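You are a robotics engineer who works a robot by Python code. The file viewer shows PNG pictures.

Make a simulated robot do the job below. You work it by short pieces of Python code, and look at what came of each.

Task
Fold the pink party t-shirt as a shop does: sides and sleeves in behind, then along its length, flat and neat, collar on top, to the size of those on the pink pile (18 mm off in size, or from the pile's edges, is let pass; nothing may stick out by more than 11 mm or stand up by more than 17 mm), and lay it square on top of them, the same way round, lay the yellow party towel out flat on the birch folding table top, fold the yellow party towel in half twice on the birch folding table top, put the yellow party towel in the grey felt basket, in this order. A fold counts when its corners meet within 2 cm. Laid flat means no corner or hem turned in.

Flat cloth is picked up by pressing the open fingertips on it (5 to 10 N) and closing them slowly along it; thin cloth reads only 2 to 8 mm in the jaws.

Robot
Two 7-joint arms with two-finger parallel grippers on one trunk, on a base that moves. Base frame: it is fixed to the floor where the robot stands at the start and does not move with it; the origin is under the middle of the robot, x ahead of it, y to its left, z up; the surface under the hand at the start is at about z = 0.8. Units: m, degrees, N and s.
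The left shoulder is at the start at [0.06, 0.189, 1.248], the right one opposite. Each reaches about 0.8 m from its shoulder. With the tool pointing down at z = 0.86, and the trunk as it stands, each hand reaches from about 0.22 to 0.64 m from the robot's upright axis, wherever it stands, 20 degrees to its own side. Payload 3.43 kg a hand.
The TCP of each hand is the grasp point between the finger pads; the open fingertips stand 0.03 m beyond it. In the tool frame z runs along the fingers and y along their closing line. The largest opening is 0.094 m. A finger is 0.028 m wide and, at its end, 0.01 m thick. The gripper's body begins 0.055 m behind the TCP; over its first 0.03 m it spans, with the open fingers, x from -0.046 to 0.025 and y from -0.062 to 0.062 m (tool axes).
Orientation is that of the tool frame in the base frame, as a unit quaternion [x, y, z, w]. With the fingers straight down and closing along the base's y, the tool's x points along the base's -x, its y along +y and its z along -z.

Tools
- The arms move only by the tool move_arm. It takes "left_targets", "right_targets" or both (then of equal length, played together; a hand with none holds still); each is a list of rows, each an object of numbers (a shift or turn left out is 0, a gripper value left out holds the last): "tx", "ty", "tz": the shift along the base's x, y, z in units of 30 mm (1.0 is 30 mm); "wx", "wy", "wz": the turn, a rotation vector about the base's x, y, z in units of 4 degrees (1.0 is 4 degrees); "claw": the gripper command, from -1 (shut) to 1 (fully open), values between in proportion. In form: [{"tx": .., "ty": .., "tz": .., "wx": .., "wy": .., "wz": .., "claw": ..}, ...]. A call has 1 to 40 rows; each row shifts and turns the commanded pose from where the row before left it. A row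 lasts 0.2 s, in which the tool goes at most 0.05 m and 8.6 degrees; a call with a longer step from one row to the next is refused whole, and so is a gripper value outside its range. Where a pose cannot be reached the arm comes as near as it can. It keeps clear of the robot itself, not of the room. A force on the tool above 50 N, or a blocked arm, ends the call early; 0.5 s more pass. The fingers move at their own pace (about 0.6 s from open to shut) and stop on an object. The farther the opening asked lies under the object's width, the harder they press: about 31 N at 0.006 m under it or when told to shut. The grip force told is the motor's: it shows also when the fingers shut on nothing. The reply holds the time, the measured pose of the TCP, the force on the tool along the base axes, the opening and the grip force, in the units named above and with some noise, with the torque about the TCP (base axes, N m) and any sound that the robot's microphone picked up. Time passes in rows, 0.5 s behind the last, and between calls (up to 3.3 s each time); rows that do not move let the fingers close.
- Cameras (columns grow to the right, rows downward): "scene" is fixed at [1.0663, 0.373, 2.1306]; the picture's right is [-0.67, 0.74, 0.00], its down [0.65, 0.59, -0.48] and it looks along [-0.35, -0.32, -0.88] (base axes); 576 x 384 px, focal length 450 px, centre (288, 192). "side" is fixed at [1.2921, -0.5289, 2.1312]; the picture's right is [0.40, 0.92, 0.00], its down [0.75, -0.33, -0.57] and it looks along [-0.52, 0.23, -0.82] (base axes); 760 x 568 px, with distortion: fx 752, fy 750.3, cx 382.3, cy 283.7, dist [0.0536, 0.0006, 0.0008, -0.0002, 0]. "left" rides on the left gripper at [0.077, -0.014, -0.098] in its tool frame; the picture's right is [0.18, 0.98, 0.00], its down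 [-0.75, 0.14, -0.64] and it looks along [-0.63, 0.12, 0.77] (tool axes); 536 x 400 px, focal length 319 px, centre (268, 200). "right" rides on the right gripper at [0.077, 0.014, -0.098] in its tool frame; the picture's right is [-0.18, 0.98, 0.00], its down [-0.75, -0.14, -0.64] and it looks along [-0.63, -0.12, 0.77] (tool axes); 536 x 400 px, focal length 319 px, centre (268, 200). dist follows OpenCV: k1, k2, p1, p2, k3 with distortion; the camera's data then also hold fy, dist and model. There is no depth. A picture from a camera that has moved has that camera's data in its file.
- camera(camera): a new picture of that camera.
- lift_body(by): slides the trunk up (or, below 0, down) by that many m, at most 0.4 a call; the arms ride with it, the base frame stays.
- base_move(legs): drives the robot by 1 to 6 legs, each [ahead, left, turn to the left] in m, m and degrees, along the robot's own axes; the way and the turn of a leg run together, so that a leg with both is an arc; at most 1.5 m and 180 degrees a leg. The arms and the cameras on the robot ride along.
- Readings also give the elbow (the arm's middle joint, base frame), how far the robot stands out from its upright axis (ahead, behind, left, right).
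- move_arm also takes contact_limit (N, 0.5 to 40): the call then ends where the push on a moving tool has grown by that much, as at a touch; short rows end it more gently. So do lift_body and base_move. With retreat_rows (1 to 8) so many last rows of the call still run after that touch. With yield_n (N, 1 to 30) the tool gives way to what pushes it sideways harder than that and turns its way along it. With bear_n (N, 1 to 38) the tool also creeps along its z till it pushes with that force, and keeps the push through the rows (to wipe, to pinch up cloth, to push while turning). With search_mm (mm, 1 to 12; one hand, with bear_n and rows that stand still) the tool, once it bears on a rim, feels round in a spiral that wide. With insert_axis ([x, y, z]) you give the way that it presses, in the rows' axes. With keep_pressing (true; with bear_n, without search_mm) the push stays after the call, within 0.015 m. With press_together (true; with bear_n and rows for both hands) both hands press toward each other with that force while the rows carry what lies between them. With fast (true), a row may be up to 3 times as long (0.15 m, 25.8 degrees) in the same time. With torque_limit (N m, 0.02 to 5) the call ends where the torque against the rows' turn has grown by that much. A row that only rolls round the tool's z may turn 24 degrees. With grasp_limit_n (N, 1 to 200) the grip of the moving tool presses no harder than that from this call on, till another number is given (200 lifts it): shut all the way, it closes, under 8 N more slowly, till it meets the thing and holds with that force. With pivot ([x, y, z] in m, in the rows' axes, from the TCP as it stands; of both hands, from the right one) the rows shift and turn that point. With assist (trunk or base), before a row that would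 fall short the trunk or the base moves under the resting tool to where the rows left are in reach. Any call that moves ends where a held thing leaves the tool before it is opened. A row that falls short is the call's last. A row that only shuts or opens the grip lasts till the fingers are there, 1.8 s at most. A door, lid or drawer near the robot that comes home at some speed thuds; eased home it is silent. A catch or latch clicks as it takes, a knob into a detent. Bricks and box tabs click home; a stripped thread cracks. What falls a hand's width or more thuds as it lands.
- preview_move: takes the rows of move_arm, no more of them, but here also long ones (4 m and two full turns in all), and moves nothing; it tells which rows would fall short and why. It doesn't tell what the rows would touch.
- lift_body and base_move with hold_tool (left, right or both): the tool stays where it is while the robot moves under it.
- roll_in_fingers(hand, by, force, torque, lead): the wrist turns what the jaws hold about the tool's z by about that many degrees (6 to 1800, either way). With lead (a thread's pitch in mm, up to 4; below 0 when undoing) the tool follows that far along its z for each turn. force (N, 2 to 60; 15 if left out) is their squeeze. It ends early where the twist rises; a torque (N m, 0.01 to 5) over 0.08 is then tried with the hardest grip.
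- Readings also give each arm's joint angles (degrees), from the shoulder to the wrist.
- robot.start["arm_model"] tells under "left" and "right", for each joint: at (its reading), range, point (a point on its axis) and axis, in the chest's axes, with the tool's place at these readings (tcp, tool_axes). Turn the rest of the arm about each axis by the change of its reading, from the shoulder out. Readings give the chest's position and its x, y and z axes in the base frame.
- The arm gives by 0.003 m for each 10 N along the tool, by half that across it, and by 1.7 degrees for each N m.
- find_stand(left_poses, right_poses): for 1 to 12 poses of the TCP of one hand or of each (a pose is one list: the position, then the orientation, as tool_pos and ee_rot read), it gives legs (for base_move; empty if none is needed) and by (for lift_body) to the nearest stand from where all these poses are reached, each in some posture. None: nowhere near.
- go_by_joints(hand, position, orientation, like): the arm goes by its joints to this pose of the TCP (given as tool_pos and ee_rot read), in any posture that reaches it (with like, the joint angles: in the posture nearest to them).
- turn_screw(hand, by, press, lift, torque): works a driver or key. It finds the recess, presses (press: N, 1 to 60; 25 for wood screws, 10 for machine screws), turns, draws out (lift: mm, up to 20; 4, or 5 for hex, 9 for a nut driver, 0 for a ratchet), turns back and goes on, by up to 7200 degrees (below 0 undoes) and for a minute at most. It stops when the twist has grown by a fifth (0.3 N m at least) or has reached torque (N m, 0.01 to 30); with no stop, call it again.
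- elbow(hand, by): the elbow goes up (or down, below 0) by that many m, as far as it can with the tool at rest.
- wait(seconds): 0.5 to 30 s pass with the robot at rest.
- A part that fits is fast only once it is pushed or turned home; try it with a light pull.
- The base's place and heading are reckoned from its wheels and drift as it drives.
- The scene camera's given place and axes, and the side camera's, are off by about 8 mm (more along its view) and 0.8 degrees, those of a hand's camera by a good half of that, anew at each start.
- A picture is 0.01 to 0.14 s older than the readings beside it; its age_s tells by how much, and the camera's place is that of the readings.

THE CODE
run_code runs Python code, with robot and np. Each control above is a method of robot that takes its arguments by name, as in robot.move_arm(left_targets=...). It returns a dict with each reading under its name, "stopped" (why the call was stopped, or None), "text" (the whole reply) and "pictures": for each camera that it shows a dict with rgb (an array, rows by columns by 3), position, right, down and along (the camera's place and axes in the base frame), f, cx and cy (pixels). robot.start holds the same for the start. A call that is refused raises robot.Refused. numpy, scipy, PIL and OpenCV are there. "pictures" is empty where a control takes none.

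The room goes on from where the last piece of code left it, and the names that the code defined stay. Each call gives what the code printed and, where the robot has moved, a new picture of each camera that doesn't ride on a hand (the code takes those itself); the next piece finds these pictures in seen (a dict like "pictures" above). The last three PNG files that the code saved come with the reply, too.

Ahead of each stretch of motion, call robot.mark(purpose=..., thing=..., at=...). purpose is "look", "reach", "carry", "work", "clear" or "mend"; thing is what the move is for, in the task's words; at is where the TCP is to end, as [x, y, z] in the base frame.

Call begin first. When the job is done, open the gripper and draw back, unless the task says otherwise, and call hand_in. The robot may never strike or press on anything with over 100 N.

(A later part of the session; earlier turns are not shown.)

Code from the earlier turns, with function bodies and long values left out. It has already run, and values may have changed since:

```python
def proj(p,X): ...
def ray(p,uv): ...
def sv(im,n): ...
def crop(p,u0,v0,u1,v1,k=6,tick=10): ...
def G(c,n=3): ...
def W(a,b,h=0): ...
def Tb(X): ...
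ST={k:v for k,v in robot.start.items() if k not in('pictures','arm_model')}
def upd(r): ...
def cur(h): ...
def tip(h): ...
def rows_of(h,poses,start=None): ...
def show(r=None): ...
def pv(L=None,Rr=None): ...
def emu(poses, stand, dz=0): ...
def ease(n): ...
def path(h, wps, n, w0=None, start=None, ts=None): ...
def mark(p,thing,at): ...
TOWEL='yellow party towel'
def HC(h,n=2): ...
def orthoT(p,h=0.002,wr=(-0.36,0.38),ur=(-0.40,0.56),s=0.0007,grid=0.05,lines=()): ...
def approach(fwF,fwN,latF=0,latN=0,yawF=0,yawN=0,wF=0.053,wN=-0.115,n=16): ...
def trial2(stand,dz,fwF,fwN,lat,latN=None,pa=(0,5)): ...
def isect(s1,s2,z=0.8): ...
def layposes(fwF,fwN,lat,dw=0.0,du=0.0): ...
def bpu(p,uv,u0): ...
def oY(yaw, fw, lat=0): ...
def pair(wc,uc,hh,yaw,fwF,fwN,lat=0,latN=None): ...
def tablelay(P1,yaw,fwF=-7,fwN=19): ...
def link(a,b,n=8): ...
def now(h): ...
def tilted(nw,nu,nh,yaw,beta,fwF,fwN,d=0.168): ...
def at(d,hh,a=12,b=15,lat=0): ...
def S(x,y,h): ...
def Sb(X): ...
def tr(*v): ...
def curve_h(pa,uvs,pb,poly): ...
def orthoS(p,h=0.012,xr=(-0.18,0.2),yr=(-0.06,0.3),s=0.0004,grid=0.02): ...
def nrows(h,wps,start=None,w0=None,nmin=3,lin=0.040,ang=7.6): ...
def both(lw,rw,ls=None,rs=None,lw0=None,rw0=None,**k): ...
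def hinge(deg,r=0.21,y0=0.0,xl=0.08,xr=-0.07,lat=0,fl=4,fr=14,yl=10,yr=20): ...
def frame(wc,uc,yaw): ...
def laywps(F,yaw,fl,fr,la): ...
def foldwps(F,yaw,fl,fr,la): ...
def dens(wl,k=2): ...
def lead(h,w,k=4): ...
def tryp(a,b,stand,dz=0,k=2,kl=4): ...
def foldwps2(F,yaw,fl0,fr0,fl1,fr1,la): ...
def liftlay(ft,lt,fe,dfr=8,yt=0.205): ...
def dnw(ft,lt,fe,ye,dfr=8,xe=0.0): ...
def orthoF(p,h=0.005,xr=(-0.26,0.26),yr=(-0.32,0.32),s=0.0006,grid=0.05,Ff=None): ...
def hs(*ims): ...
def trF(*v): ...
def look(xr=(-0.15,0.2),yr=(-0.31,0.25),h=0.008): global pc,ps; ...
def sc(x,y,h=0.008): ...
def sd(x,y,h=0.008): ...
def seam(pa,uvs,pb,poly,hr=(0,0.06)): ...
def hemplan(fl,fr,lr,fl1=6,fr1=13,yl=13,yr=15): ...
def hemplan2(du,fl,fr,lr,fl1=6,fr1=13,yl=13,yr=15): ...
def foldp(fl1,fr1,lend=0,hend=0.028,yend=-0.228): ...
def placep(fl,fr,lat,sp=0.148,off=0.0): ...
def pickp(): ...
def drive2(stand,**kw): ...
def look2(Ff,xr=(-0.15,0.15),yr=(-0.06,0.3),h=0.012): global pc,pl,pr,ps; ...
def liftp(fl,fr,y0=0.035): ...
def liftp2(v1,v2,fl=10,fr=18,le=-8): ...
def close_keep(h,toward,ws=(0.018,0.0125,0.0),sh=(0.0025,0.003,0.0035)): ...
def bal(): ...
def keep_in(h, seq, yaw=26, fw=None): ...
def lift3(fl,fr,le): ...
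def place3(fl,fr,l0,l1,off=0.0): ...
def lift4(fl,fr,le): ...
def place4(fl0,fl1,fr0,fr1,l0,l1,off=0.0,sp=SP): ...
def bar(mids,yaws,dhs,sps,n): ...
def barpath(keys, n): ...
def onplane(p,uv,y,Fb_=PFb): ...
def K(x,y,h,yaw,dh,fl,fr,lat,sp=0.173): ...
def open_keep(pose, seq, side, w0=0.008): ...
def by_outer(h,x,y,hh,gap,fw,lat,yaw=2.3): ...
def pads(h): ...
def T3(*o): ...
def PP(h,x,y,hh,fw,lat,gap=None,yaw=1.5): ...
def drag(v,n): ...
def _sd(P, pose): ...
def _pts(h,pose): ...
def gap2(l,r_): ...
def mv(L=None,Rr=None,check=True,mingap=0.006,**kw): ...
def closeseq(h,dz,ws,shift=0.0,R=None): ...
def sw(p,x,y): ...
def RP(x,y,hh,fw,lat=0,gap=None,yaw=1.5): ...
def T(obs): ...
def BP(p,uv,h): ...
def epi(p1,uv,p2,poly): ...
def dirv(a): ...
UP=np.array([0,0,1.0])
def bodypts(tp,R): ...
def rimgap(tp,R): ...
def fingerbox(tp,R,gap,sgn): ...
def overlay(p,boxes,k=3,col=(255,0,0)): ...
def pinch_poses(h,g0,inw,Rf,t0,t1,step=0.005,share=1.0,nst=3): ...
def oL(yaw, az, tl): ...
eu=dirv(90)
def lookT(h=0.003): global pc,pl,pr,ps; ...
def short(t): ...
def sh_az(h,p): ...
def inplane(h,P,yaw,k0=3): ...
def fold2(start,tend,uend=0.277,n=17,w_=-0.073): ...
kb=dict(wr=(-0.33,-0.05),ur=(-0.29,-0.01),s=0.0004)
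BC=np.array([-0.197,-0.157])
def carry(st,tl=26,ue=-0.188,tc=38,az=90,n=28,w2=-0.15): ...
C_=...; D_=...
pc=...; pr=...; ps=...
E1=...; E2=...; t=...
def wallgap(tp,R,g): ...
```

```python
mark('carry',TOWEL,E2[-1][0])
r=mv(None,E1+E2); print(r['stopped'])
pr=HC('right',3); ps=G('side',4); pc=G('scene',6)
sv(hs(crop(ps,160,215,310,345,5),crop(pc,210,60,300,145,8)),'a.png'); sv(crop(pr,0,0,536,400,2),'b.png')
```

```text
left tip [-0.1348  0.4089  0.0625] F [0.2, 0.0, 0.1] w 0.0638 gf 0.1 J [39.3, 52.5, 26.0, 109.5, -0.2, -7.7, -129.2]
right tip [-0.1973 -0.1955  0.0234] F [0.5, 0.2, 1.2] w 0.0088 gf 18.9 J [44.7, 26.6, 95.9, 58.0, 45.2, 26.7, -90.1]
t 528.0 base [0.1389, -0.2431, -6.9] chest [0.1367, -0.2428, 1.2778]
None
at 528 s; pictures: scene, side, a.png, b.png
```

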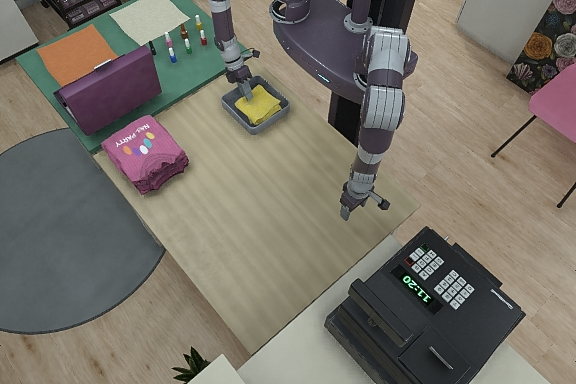

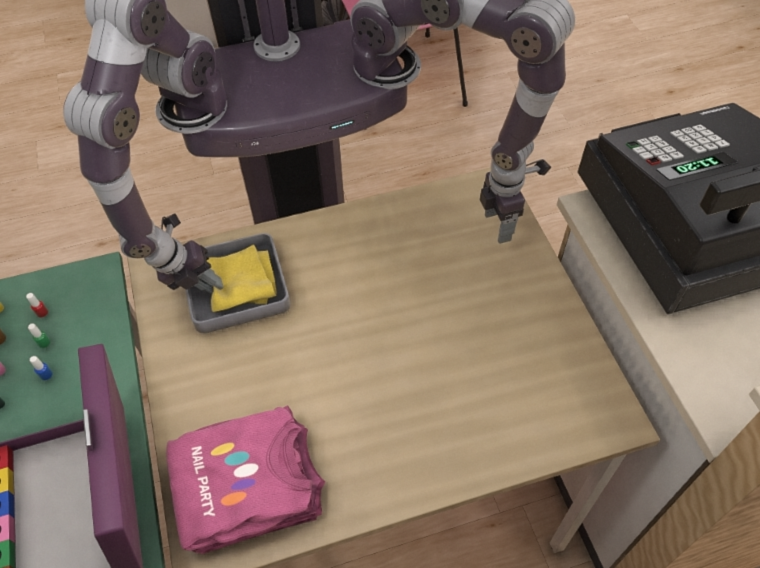

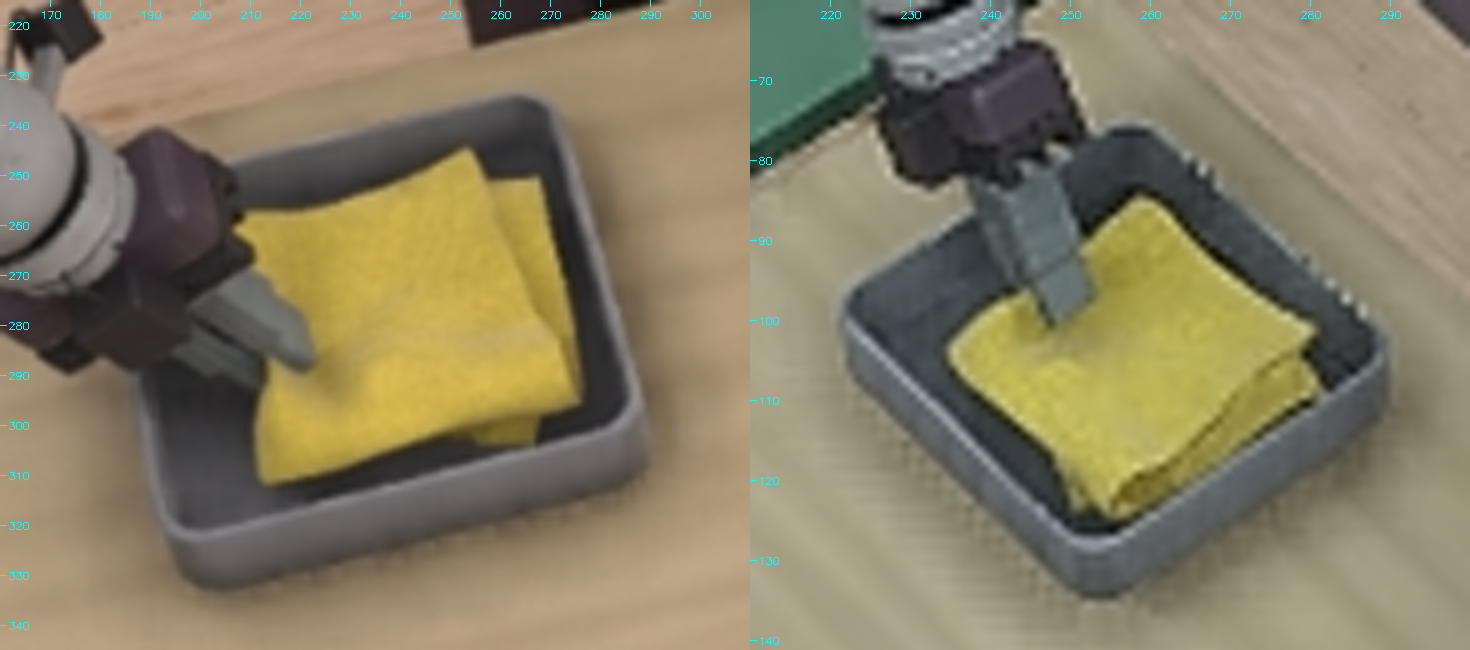

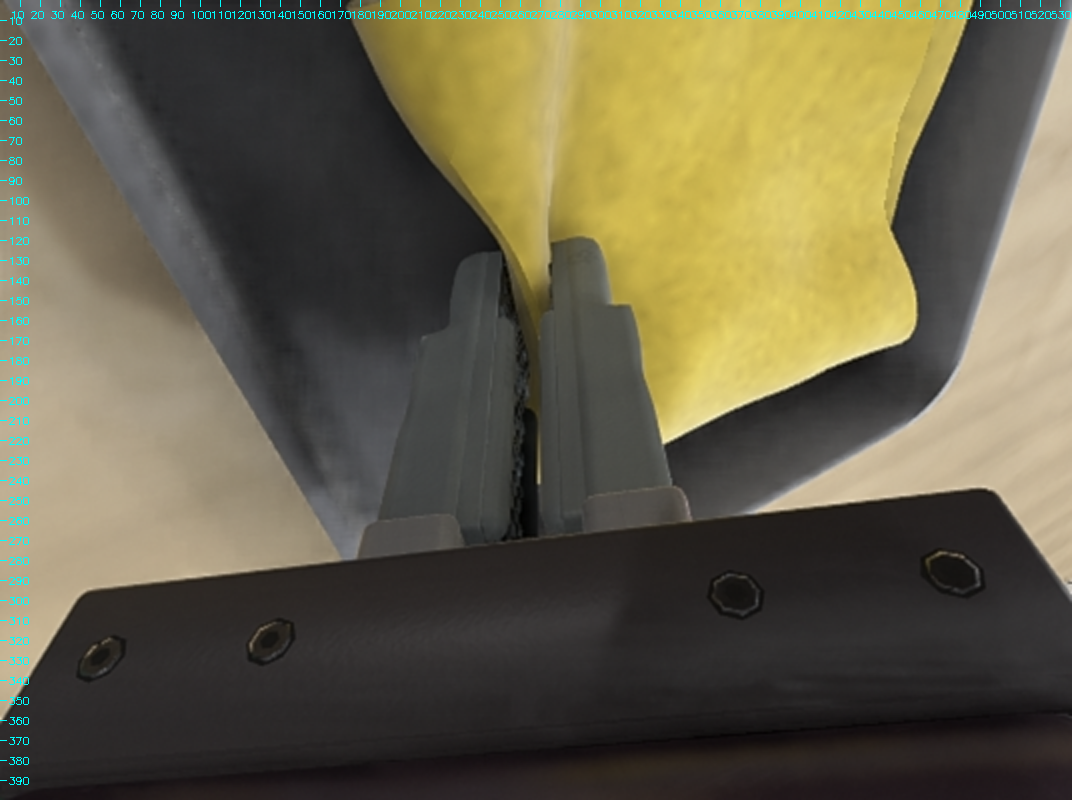

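```python
ps=G('side',8); pc=G('scene',12)
print('c4',T([(ps,(254,244.5)),(pc,(280.5,101))]),'c3',T([(ps,(268,251)),(pc,(281.5,109))]))
print('far top',T([(ps,(276,295.5)),(pc,(256,124))]),'far bot',T([(ps,(267,304)),(pc,(251,123.5))]),'fold far',T([(ps,(213,312)),(pc,(235,104))]),'fold near',T([(ps,(208,258)),(pc,(259,84.5))]))
sv(hs(crop(ps,195,230,290,320,8),crop(pc,228,78,292,132,13)),'a.png')
sv(hs(orthoT(ps,0.018,**kb),orthoT(pc,0.018,**kb)),'b.png')
```

```text
c4 (array([-0.2695, -0.0989,  0.0378]), [0.0014, 0.0014]) c3 (array([-0.2523, -0.0737,  0.0272]), [0.0006, 0.0006])
far top (array([-0.137 , -0.0828,  0.0239]), [0.0006, 0.0006]) far bot (array([-0.1305, -0.1051,  0.0109]), [0.0004, 0.0004]) fold far (array([-0.1422, -0.2154,  0.0134]), [0.0004, 0.0004]) fold near (array([-0.2484, -0.1986,  0.0578]), [0.0005, 0.0005])
at 528 s; pictures: a.png, b.png
```

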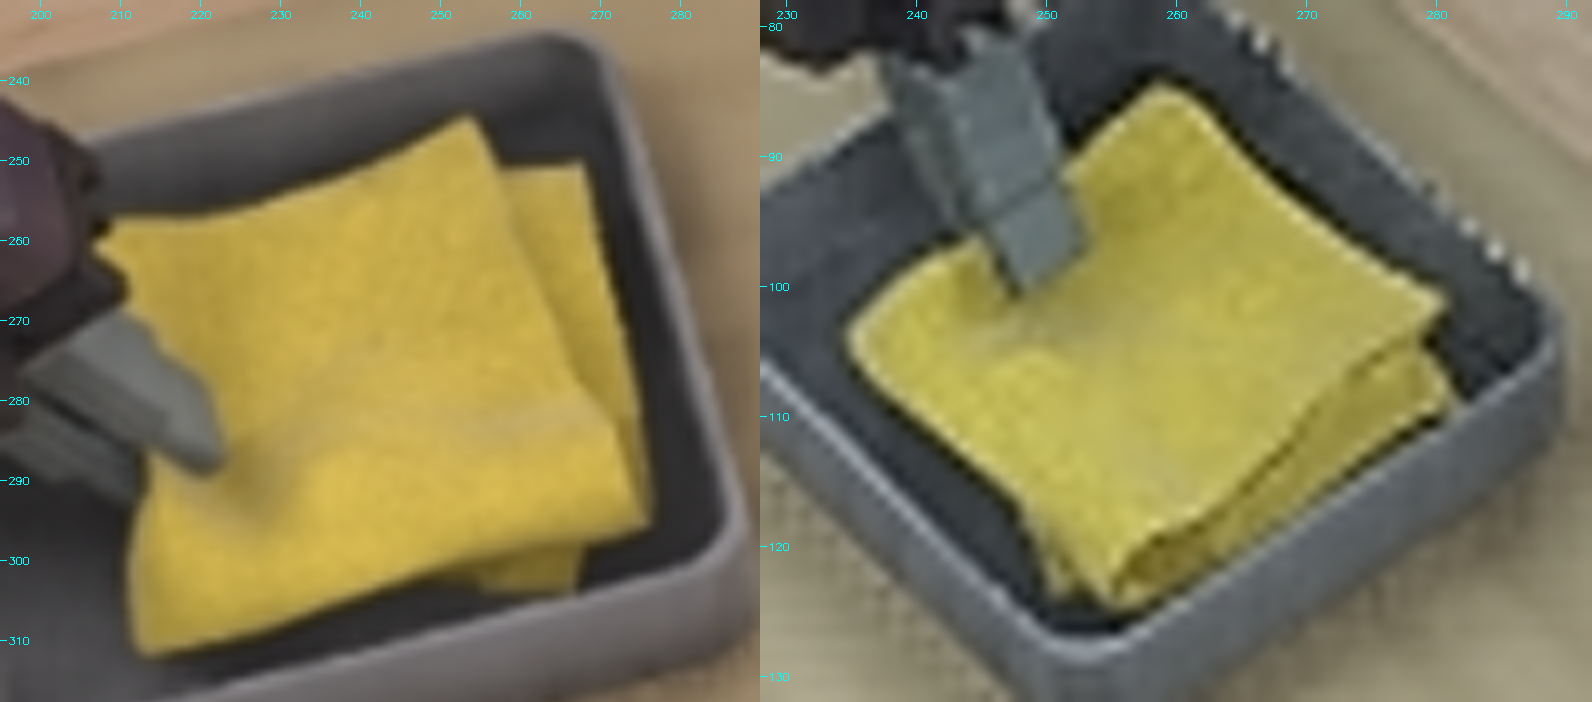

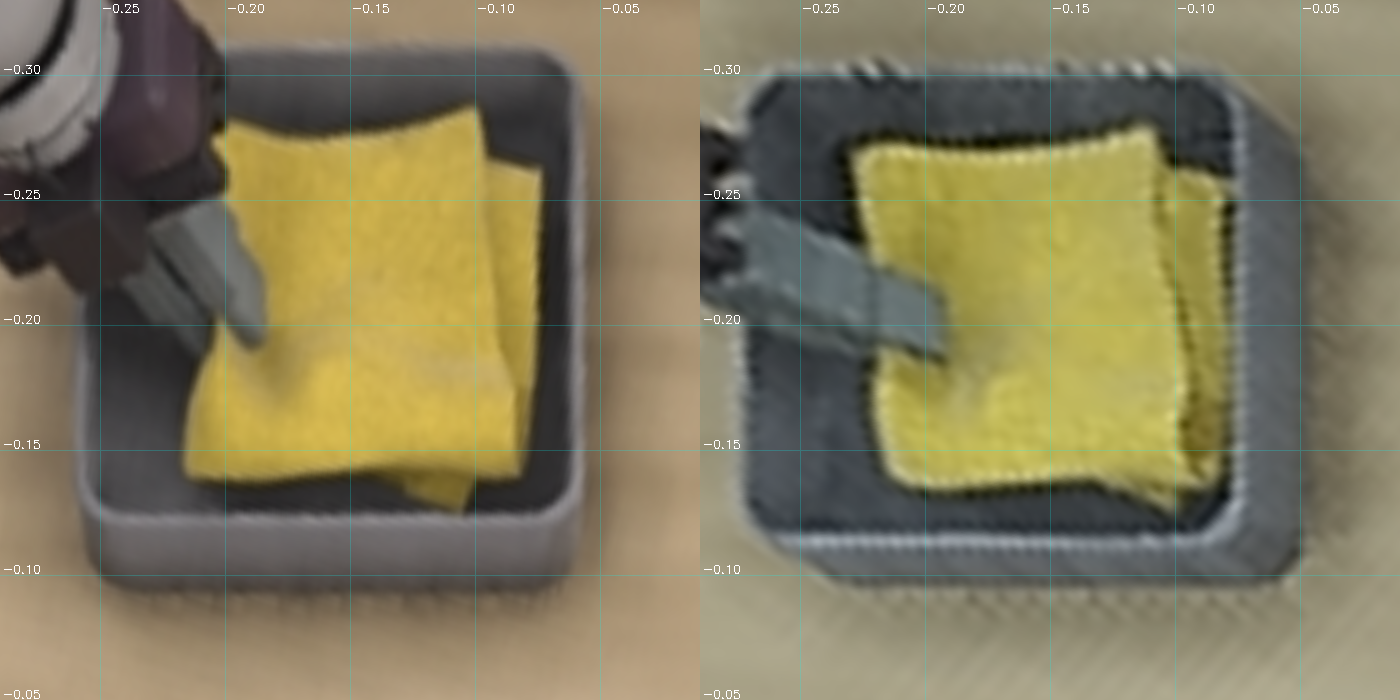

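```python
seq=[(-0.199,0.021,24,None),(-0.203,0.019,21,None),(-0.204,0.020,19,0.018),(-0.206,0.024,17,0.028),(-0.208,0.034,16,0.032),(-0.208,0.052,15,0.036),(-0.202,0.072,14,0.05)]
R2=[(W(BC[0],u_,h_),oL(0,90,t),c) for u_,h_,t,c in seq]
print([round(wallgap(a[0],a[1],a[2] or 0.01),3) for a in R2])
R3=path('right',[(W(-0.235,-0.15,0.10),oL(0,60,12),0.07)],4,start=R2[-1],w0=0.05)
print(short(pv(None,R2+R3)['text']))
```

```text
[np.float64(0.009), np.float64(0.007), np.float64(0.006), np.float64(0.001), np.float64(0.007), np.float64(0.015), np.float64(0.022)]
right hand: row 10, 11 (row 10: the arm would meet the robot's body; short by 0.016 m and 2.0 degrees; the last pose is in reach with the trunk moved by 0.1 m)
at 528 s; pictures: scene, side
```

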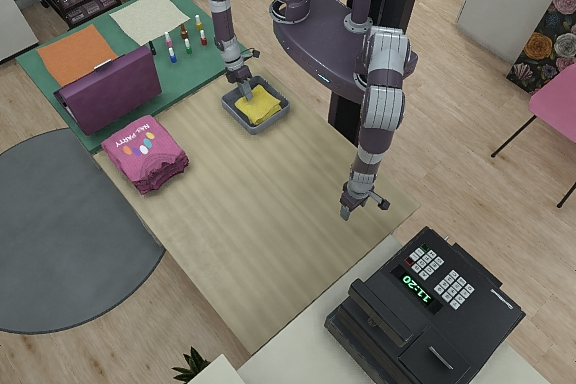

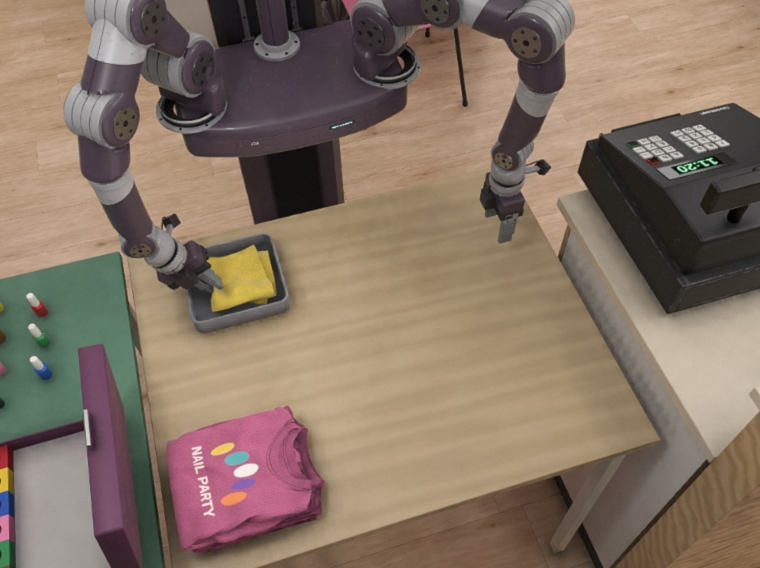

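```python
seq=[(-0.199,0.021,23,None),(-0.202,0.020,19,None),(-0.203,0.021,16,0.018),(-0.204,0.026,15,0.027),(-0.206,0.036,14,0.031),(-0.206,0.054,14,0.035),(-0.202,0.074,14,0.05)]
R2=[(W(BC[0],u_,h_),oL(0,90,t),c) for u_,h_,t,c in seq]
print([round(wallgap(a[0],a[1],a[2] or 0.01),3) for a in R2])
for q,Rq in [(W(-0.22,-0.17,0.10),oL(0,135,22)),(W(-0.215,-0.18,0.10),oL(0,130,24)),(W(-0.21,-0.19,0.10),oL(0,125,25))]:
    R3=path('right',[(q,Rq,0.07)],4,start=R2[-1],w0=0.05)
    t=short(pv(None,R2+R3)['text']); print(t)
    if 'every row' in t: break
if 'every row' in t:
    mark('clear',TOWEL,q)
    r=mv(None,R2+R3); print(r['stopped'])
    pr=HC('right',4); ps=G('side',8); pc=G('scene',12)
    sv(hs(crop(ps,195,230,290,320,8),crop(pc,228,78,292,132,13)),'a.png'); sv(crop(pr,130,0,536,300,3),'b.png')
    sv(hs(orthoT(ps,0.018,**kb),orthoT(pc,0.018,**kb)),'c.png')
```

```text
[np.float64(0.009), np.float64(0.01), np.float64(0.009), np.float64(0.004), np.float64(0.011), np.float64(0.017), np.float64(0.024)]
every row is in reach
left tip [-0.1346  0.409   0.0624] F [0.2, 0.0, 0.0] w 0.0638 gf 0.1 J [39.3, 51.9, 28.1, 107.7, -0.3, -7.5, -129.2]
right tip [-0.2196 -0.1699  0.0987] F [0.8, 0.5, -0.2] w 0.0699 gf 0.0 J [23.4, 36.0, 49.3, 111.6, 67.6, 8.6, -91.8]
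t 531.1 base [0.1389, -0.243, -6.9] chest [0.1372, -0.2427, 1.2812]
None
at 531 s; pictures: scene, side, a.png, b.png, c.png
```

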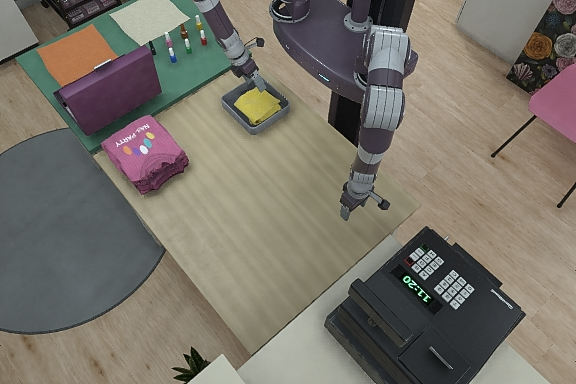

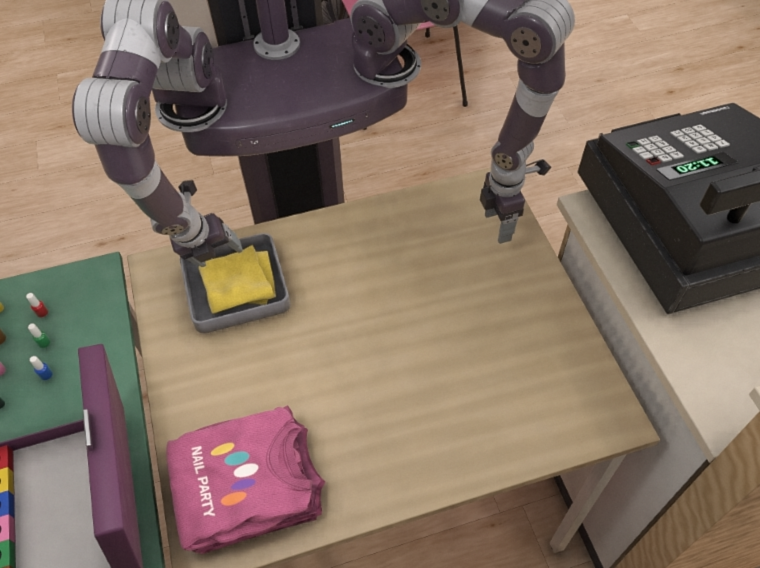

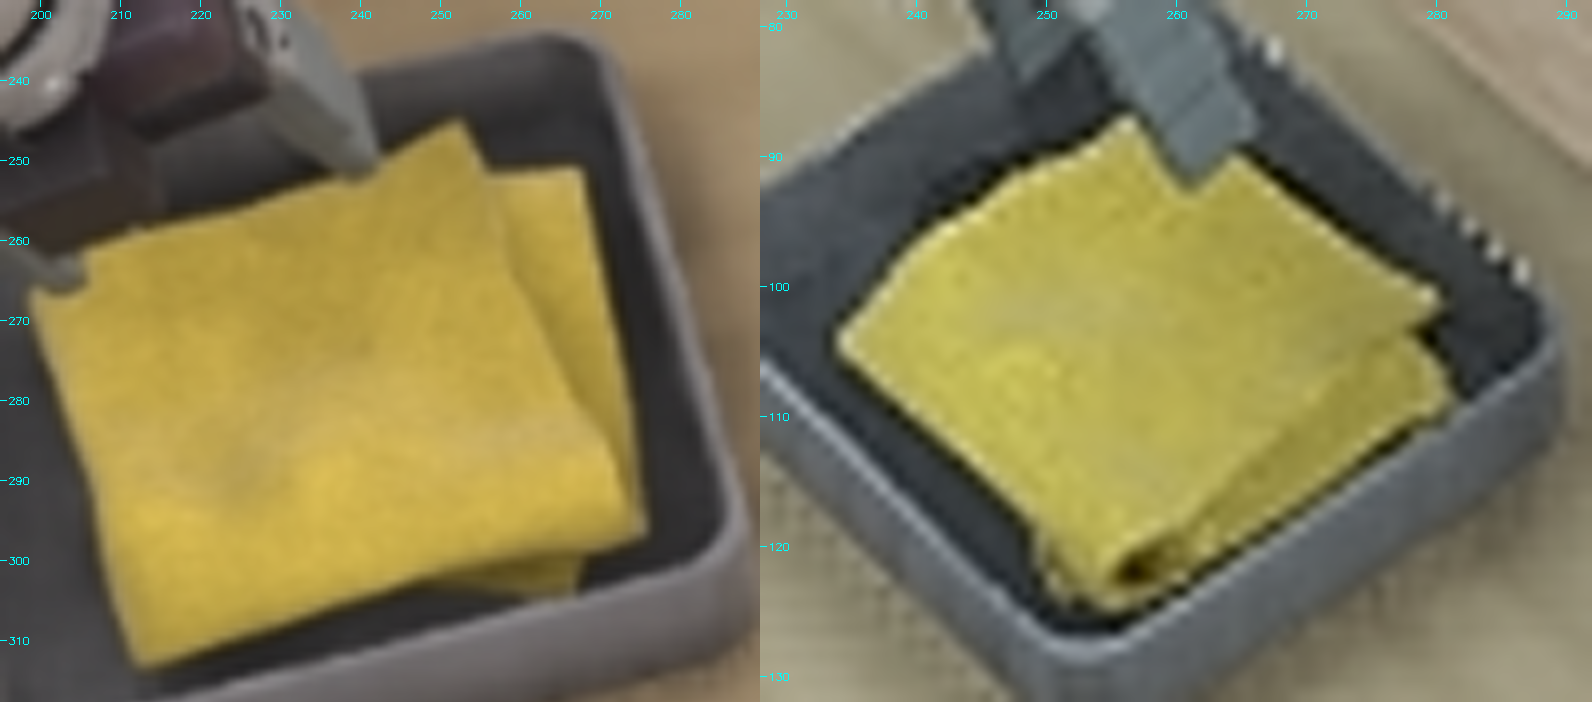

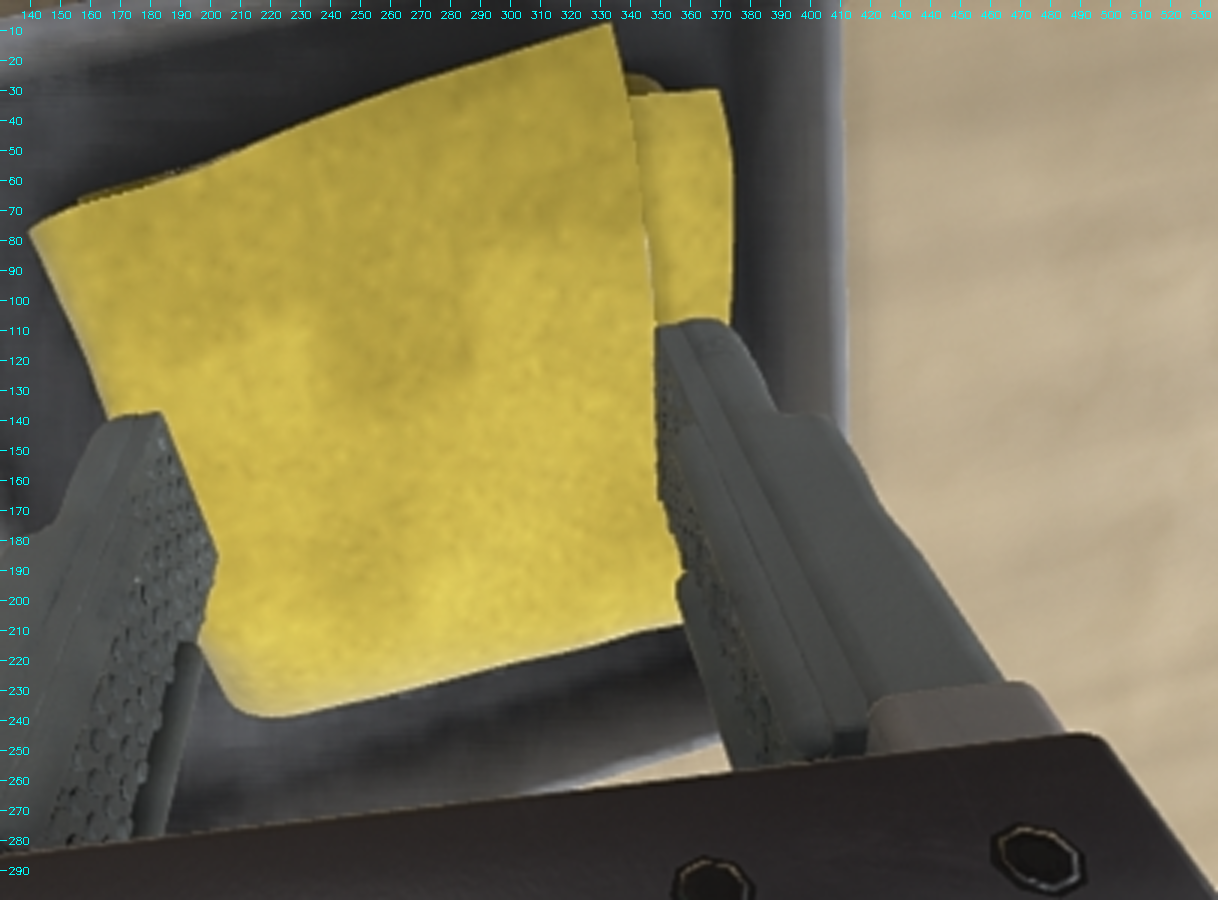

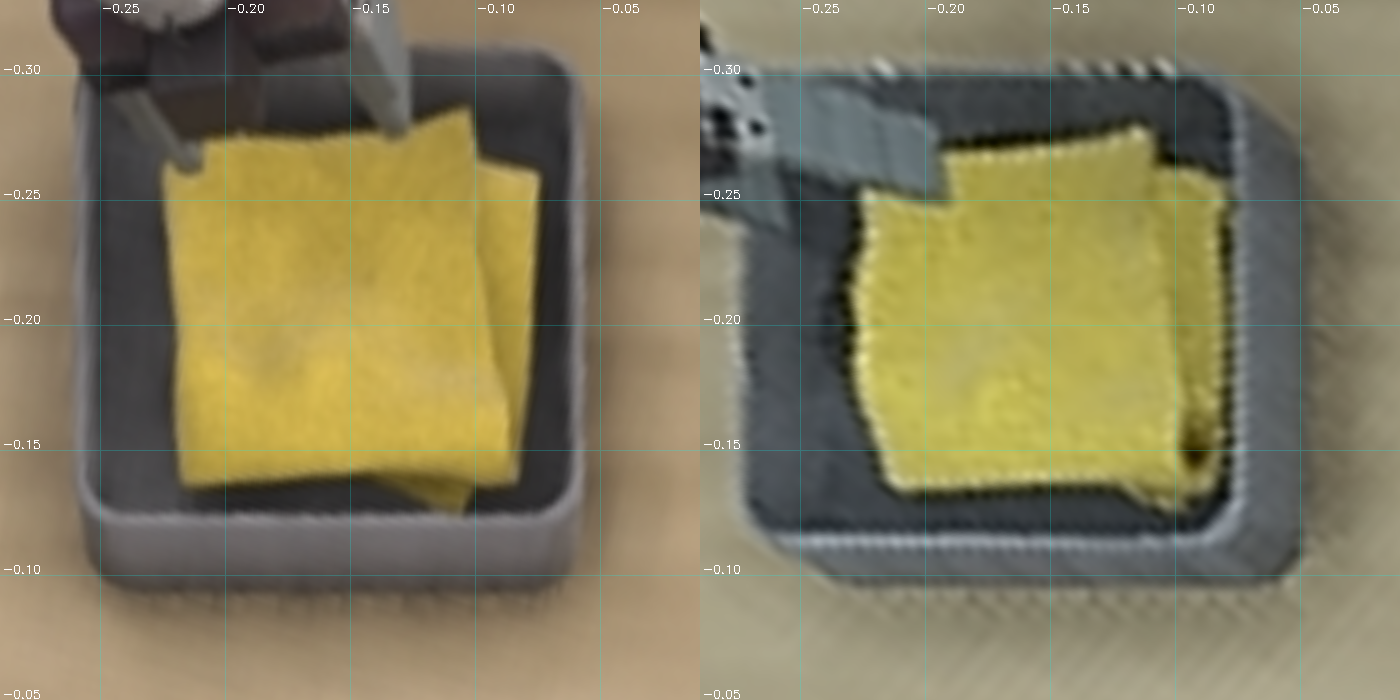

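```python
sv(crop(pr,0,0,536,400,2),'b.png')
print('c4',T([(pr,(333,8)),(ps,(252.5,245)),(pc,(280,101))]),'c3',T([(pr,(369,30)),(ps,(267.5,251)),(pc,(281.5,109))]))
print('fold near',BP(pr,(140,77),0.013),BP(pr,(165,138),0.013),BP(pr,(208,228),0.013),'far',BP(pr,(225,238),0.015),BP(pr,(355,208),0.025))
print('wall +u',BP(pr,(402,30),0.045),BP(pr,(404,120),0.045))
print(Tb(pr['position']))
```

```text
c4 (array([-0.2722, -0.1029,  0.0332]), [0.0009, 0.0019, 0.0026]) c3 (array([-0.2557, -0.0756,  0.023 ]), [0.0009, 0.0012, 0.0017])
fold near [-0.2624 -0.225   0.013 ] [-0.2226 -0.2236  0.013 ] [-0.1485 -0.2166  0.013 ] far [-0.1368 -0.2065  0.015 ] [-0.1333 -0.1013  0.025 ]
wall +u [-0.2524 -0.0669  0.045 ] [-0.1984 -0.0682  0.045 ]
[-0.25925585 -0.19209356  0.23758944]
at 531 s; pictures: b.png
```

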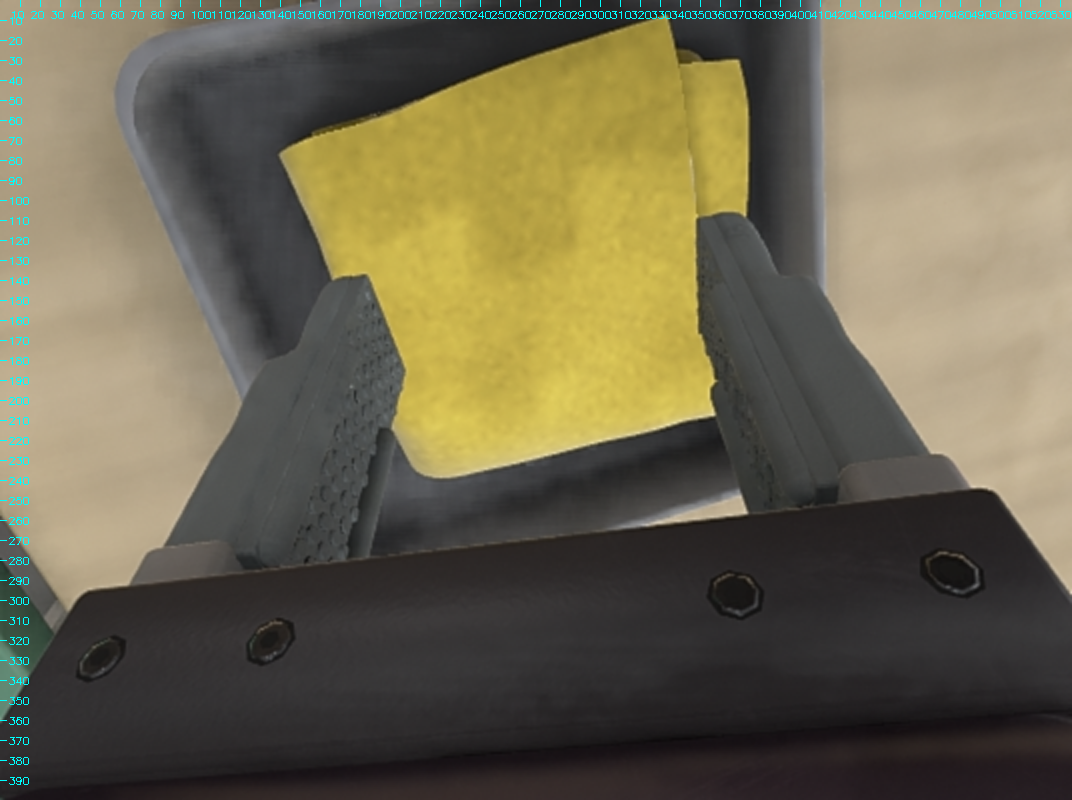

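```python
print('wall -u inner',BP(pr,(68,62),0.045),BP(pr,(98,130),0.045),BP(pr,(124,188),0.045),' outer',BP(pr,(60,66),0.045),BP(pr,(92,134),0.045))
print('rim',T([(pr,(61,30)),(ps,(181.5,255))]),T([(pr,(61,30)),(pc,(256.5,76))]))
print('fold mid (side/scene)',BP(ps,(207,288),0.018),BP(pc,(243,93.5),0.018))
# finger outline in tool frame, from the present picture: points on the face x=+0.014
p0=tip('right'); R_=cur('right')[1]
for uv in [(183,137),(166,140),(158,152),(148,175),(132,181),(123,200),(100,240),(88,270),(348,107),(368,108),(378,118),(388,137),(405,138),(420,170),(452,228)]:
    t_,v_=ray(pr,uv); a=R_.inv().apply(t_-p0); d=R_.inv().apply(v_[0]); X=a+d*(0.014-a[0])/d[0]
    print(uv,np.round([abs(X[1])-0.035,X[2]],4))
```

```text
wall -u inner [-0.2765 -0.2512  0.045 ] [-0.2414 -0.2516  0.045 ] [-0.206  -0.2517  0.045 ]  outer [-0.2756 -0.2556  0.045 ] [-0.2402 -0.2554  0.045 ]
rim (array([-0.2925, -0.2521,  0.0343]), [0.0011, 0.0011]) (array([-0.2887, -0.2567,  0.0278]), [0.0059, 0.0059])
fold mid (side/scene) [-0.2031 -0.2169  0.018 ] [-0.1944 -0.2326  0.018 ]
(183, 137) [ 0.0004 -0.0011]
(166, 140) [ 0.0083 -0.0011]
(158, 152) [ 0.0094 -0.0106]
(148, 175) [ 0.0089 -0.0269]
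(132, 181) [ 0.0146 -0.0292]
(123, 200) [ 0.0142 -0.0402]
(100, 240) [ 0.0149 -0.0587]
(88, 270) [ 0.0137 -0.07  ]
(348, 107) [ 0.0006 -0.0004]
(368, 108) [ 0.0077 -0.0043]
(378, 118) [ 0.0092 -0.0136]
(388, 137) [ 0.0088 -0.0278]
(405, 138) [ 0.0137 -0.0301]
(420, 170) [ 0.0121 -0.0482]
(452, 228) [ 0.0111 -0.0717]
at 531 s; pictures: none, as the robot has not moved
```

```python
g4=W(-0.200,-0.2034,0)
def plan(st=None):
    return [(g4+UP*0.06,oL(0,90,11),None),(g4+UP*0.012,oL(0,90,11),None),(W(-0.2,-0.183,0.012),oL(0,90,26),None),(W(-0.2,-0.15,0.12),oL(0,90,20),None),(W(-0.197,-0.06,0.19),oL(0,90,14),None),(W(-0.197,0.12,0.175),oL(0,90,12),None),(W(-0.197,0.21,0.135),oL(0,90,12),None),(W(-0.197,0.12,0.08),oL(0,90,25),None),(W(-0.197,0.035,0.025),oL(0,90,30),None),(W(-0.197,-0.04,0.085),oL(0,90,45),None),(W(-0.197,-0.14,0.075),oL(0,90,45),None),(W(-0.197,-0.2,0.025),oL(0,90,25),None)]
for stand in [(-0.47,0.04,0),(-0.50,0.04,0),(-0.52,0.04,0),(-0.50,0.08,0)]:
    A=emu(dens(plan(),3),stand); A=lead('right',A[0],5)[:-1]+A
    print(stand,len(A),short(pv(None,A)['text']))
print(ST['stands out'])
```

```text
(-0.47, 0.04, 0) 38 every row is in reach
(-0.5, 0.04, 0) 38 every row is in reach
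(-0.52, 0.04, 0) 38 every row is in reach
(-0.5, 0.08, 0) 38 every row is in reach
[0.36, 0.26, 0.47, 0.35]
at 531 s; pictures: scene, side
```

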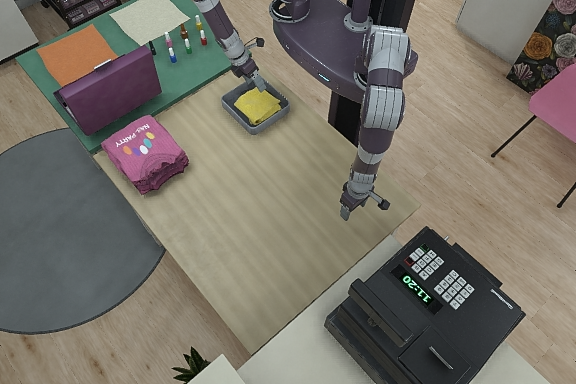

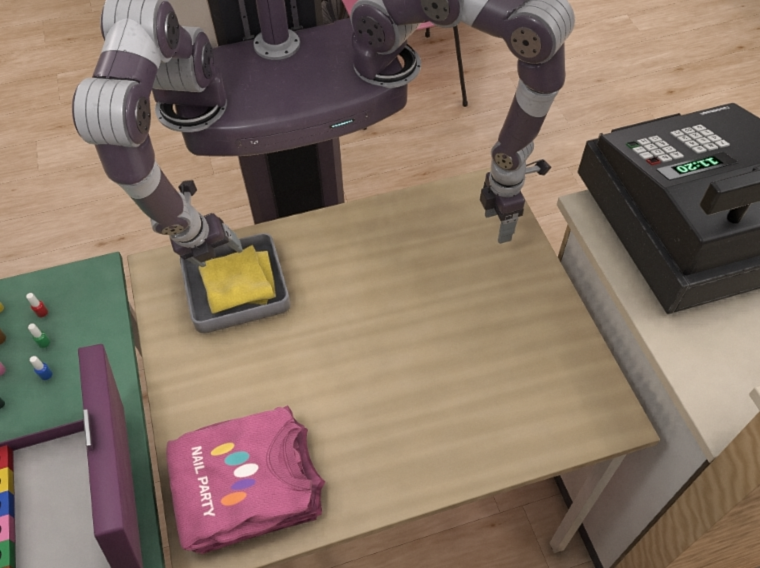

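```python
mark('mend',TOWEL,g4)
r=drive2((-0.50,0.04,0),hold_tool='right')
R2=path('right',[(g4+UP*0.055,oL(0,90,11),0.05)],5)
r=mv(None,R2)
pr=HC('right',4)
sv(overlay(pr,[fingerbox(g4+UP*0.008,cur('right')[1],0.05,s) for s in (1,-1)],k=2),'b.png')
```

```text
left tip [-0.2282  0.4104  0.0622] F [0.1, 0.2, 0.2] w 0.0638 gf 0.1 J [39.3, 52.0, 28.1, 107.7, -0.3, -7.5, -129.2]
right tip [-0.2212 -0.1695  0.0981] F [0.8, 0.5, 0.0] w 0.0699 gf 0.1 J [16.7, 57.4, 11.5, 118.7, 41.6, 15.4, -58.6]
t 533.5 base [0.0499, -0.2356, -6.2] chest [0.0464, -0.2327, 1.2813]
stand [-0.5    0.037] 0.3 None
left tip [-0.2277  0.4104  0.0621] F [0.3, 0.3, -0.1] w 0.0638 gf 0.0 J [39.3, 51.9, 28.1, 107.7, -0.2, -7.5, -129.2]
right tip [-0.1993 -0.2035  0.0547] F [0.2, -0.3, -0.1] w 0.0498 gf 0.0 J [23.0, 33.4, 63.8, 85.9, 82.6, 10.2, -105.6]
t 534.8 base [0.0502, -0.2356, -6.2] chest [0.0474, -0.2328, 1.2814]
at 535 s; pictures: scene, side, b.png
```

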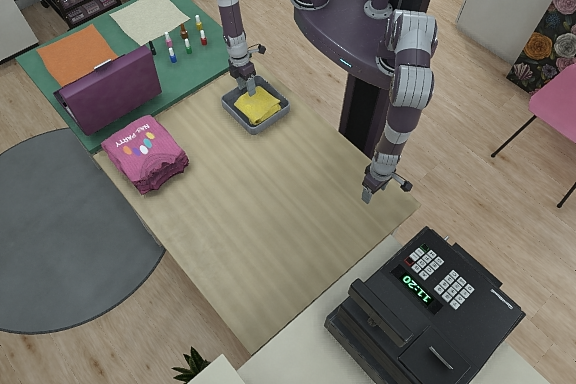

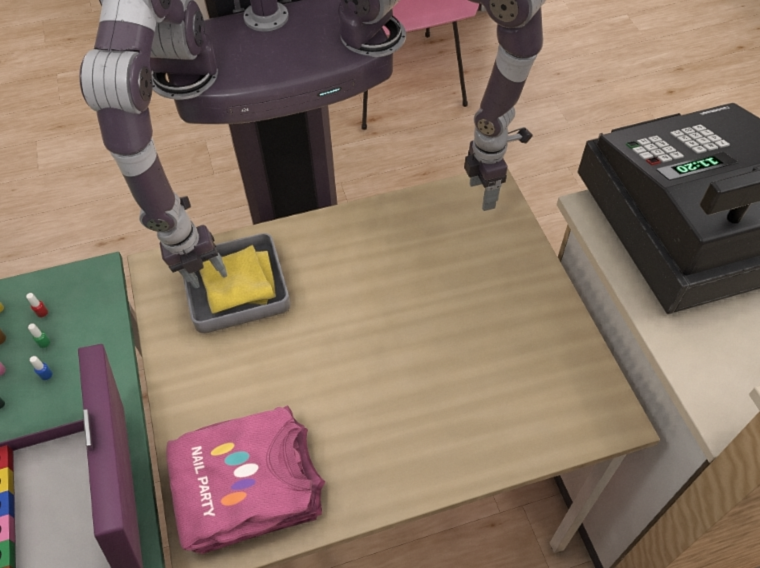

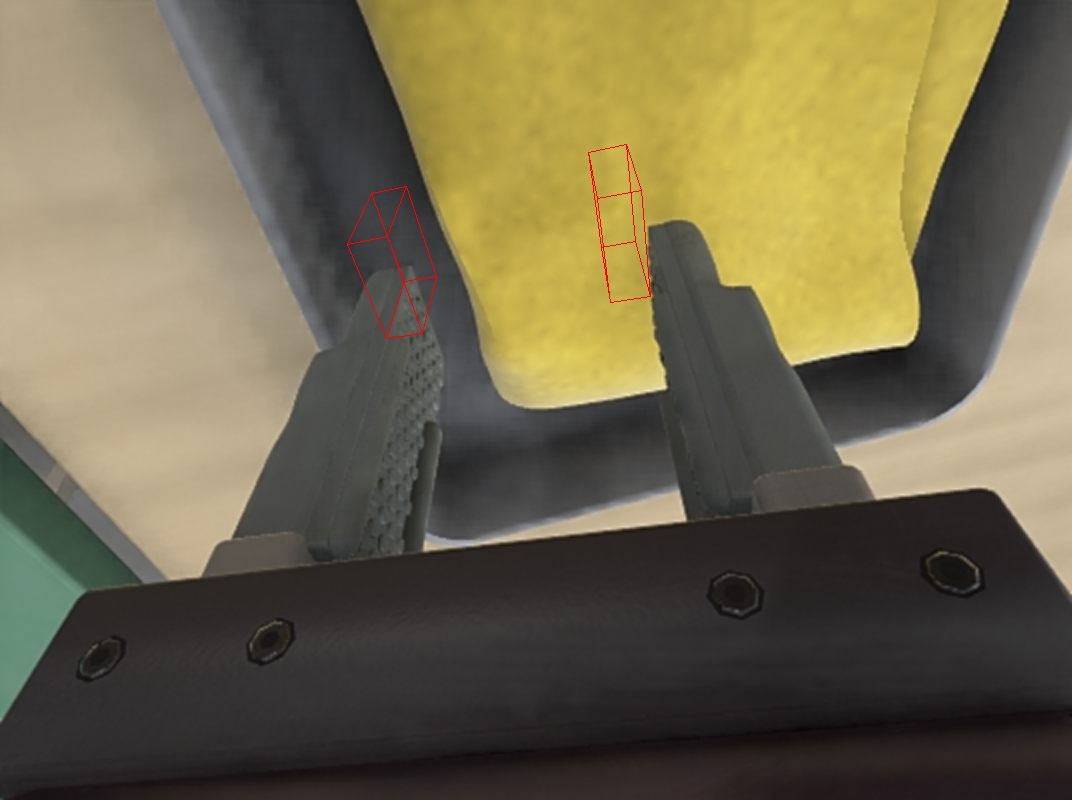

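```python
wl=[BP(pr,uv,0.04) for uv in [(88,10),(137,110),(163,162)]]; fe=[BP(pr,uv,0.018) for uv in [(206,70),(220,105),(233,137)]]
print(wl,fe)
uo=fe[1][1]-0.0035; print('outer pad',uo,'outer face at rim',uo-0.0145-0.007,'wall',wl[1][1])
g4=W(-0.200,uo+0.0246,0)
R2=[(g4+UP*h_,oL(0,90,11),None) for h_ in (0.042,0.03,0.02,0.014)]
r=mv(None,R2,contact_limit=6); print(r['stopped'])
pr=HC('right',3); sv(crop(pr,80,0,430,260,3),'b.png')
```

```text
[array([-0.2645, -0.2547,  0.04  ]), array([-0.2265, -0.2543,  0.04  ]), array([-0.1993, -0.2538,  0.04  ])] [array([-0.2291, -0.2221,  0.018 ]), array([-0.2108, -0.2204,  0.018 ]), array([-0.1913, -0.2185,  0.018 ])]
outer pad -0.22390000000000002 outer face at rim -0.24540000000000003 wall -0.2543
left tip [-0.2277  0.4104  0.0621] F [0.1, 0.4, -0.2] w 0.0638 gf 0.0 J [39.4, 51.9, 28.1, 107.7, -0.3, -7.6, -129.2]
right tip [-0.2    -0.1991  0.0146] F [0.2, 0.3, 1.5] w 0.05 gf 0.2 J [22.4, 38.0, 72.1, 72.8, 85.8, 10.5, -107.7]
t 536.8 base [0.0502, -0.2356, -6.2] chest [0.0476, -0.2328, 1.2815]
None
at 537 s; pictures: scene, side, b.png
```

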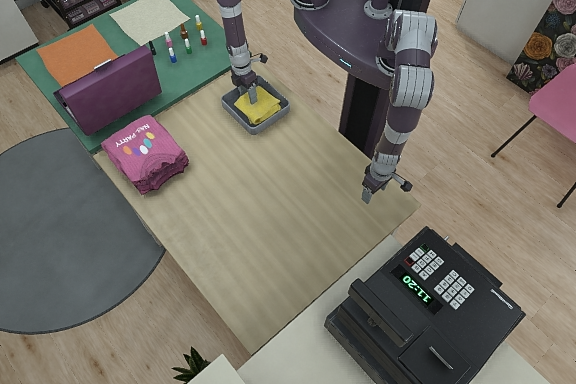

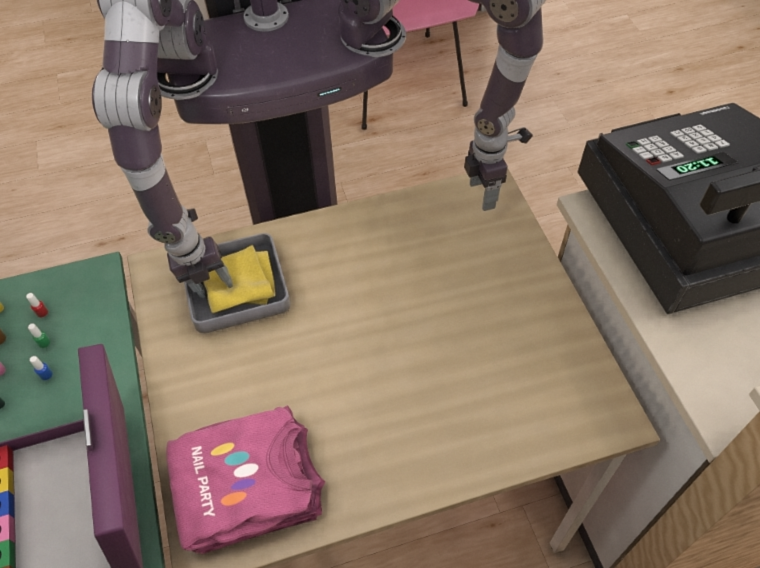

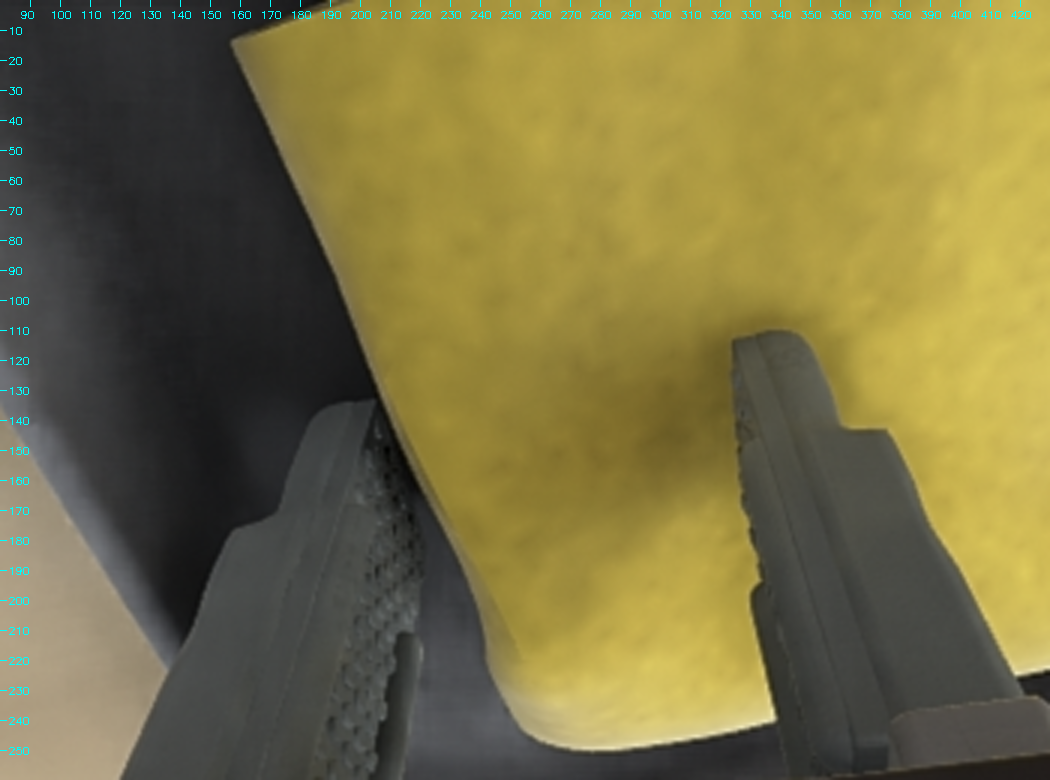

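```python
PR=pinch_poses('right',0.05,eu,lambda t:oL(0,90,t),13,28,share=0.9,nst=3)
print(short(pv(None,PR)['text']),[round(wallgap(a[0]-eu*-0.003-UP*0.005,a[1],a[2] if a[2] is not None else 0.05),3) for a in PR[:-1]])
r=upd(robot.move_arm(right_targets=rows_of('right',PR),bear_n=6,grasp_limit_n=200)); show(r); print(r['stopped'])
pr=HC('right',3); ps=G('side',4)
sv(hs(crop(pr,130,0,430,260,3),crop(ps,175,225,295,335,7)),'b.png')
```

```text
every row is in reach [np.float64(0.0), np.float64(0.0), np.float64(0.0), np.float64(0.001), np.float64(0.004), np.float64(0.008), np.float64(0.008), np.float64(0.01), np.float64(0.013), np.float64(0.013), np.float64(0.01)]
left tip [-0.2279  0.4101  0.0623] F [0.3, 0.1, 0.1] w 0.0638 gf 0.0 J [39.3, 51.9, 28.1, 107.7, -0.3, -7.5, -129.2]
right tip [-0.2003 -0.1797  0.0133] F [-0.4, -0.7, 3.5] w 0.0115 gf 30.5 J [30.9, 53.3, 54.3, 77.6, 68.3, 25.7, -100.0]
t 539.7 base [0.0501, -0.2356, -6.2] chest [0.0472, -0.2332, 1.2814]
None
at 540 s; pictures: scene, side, b.png
```

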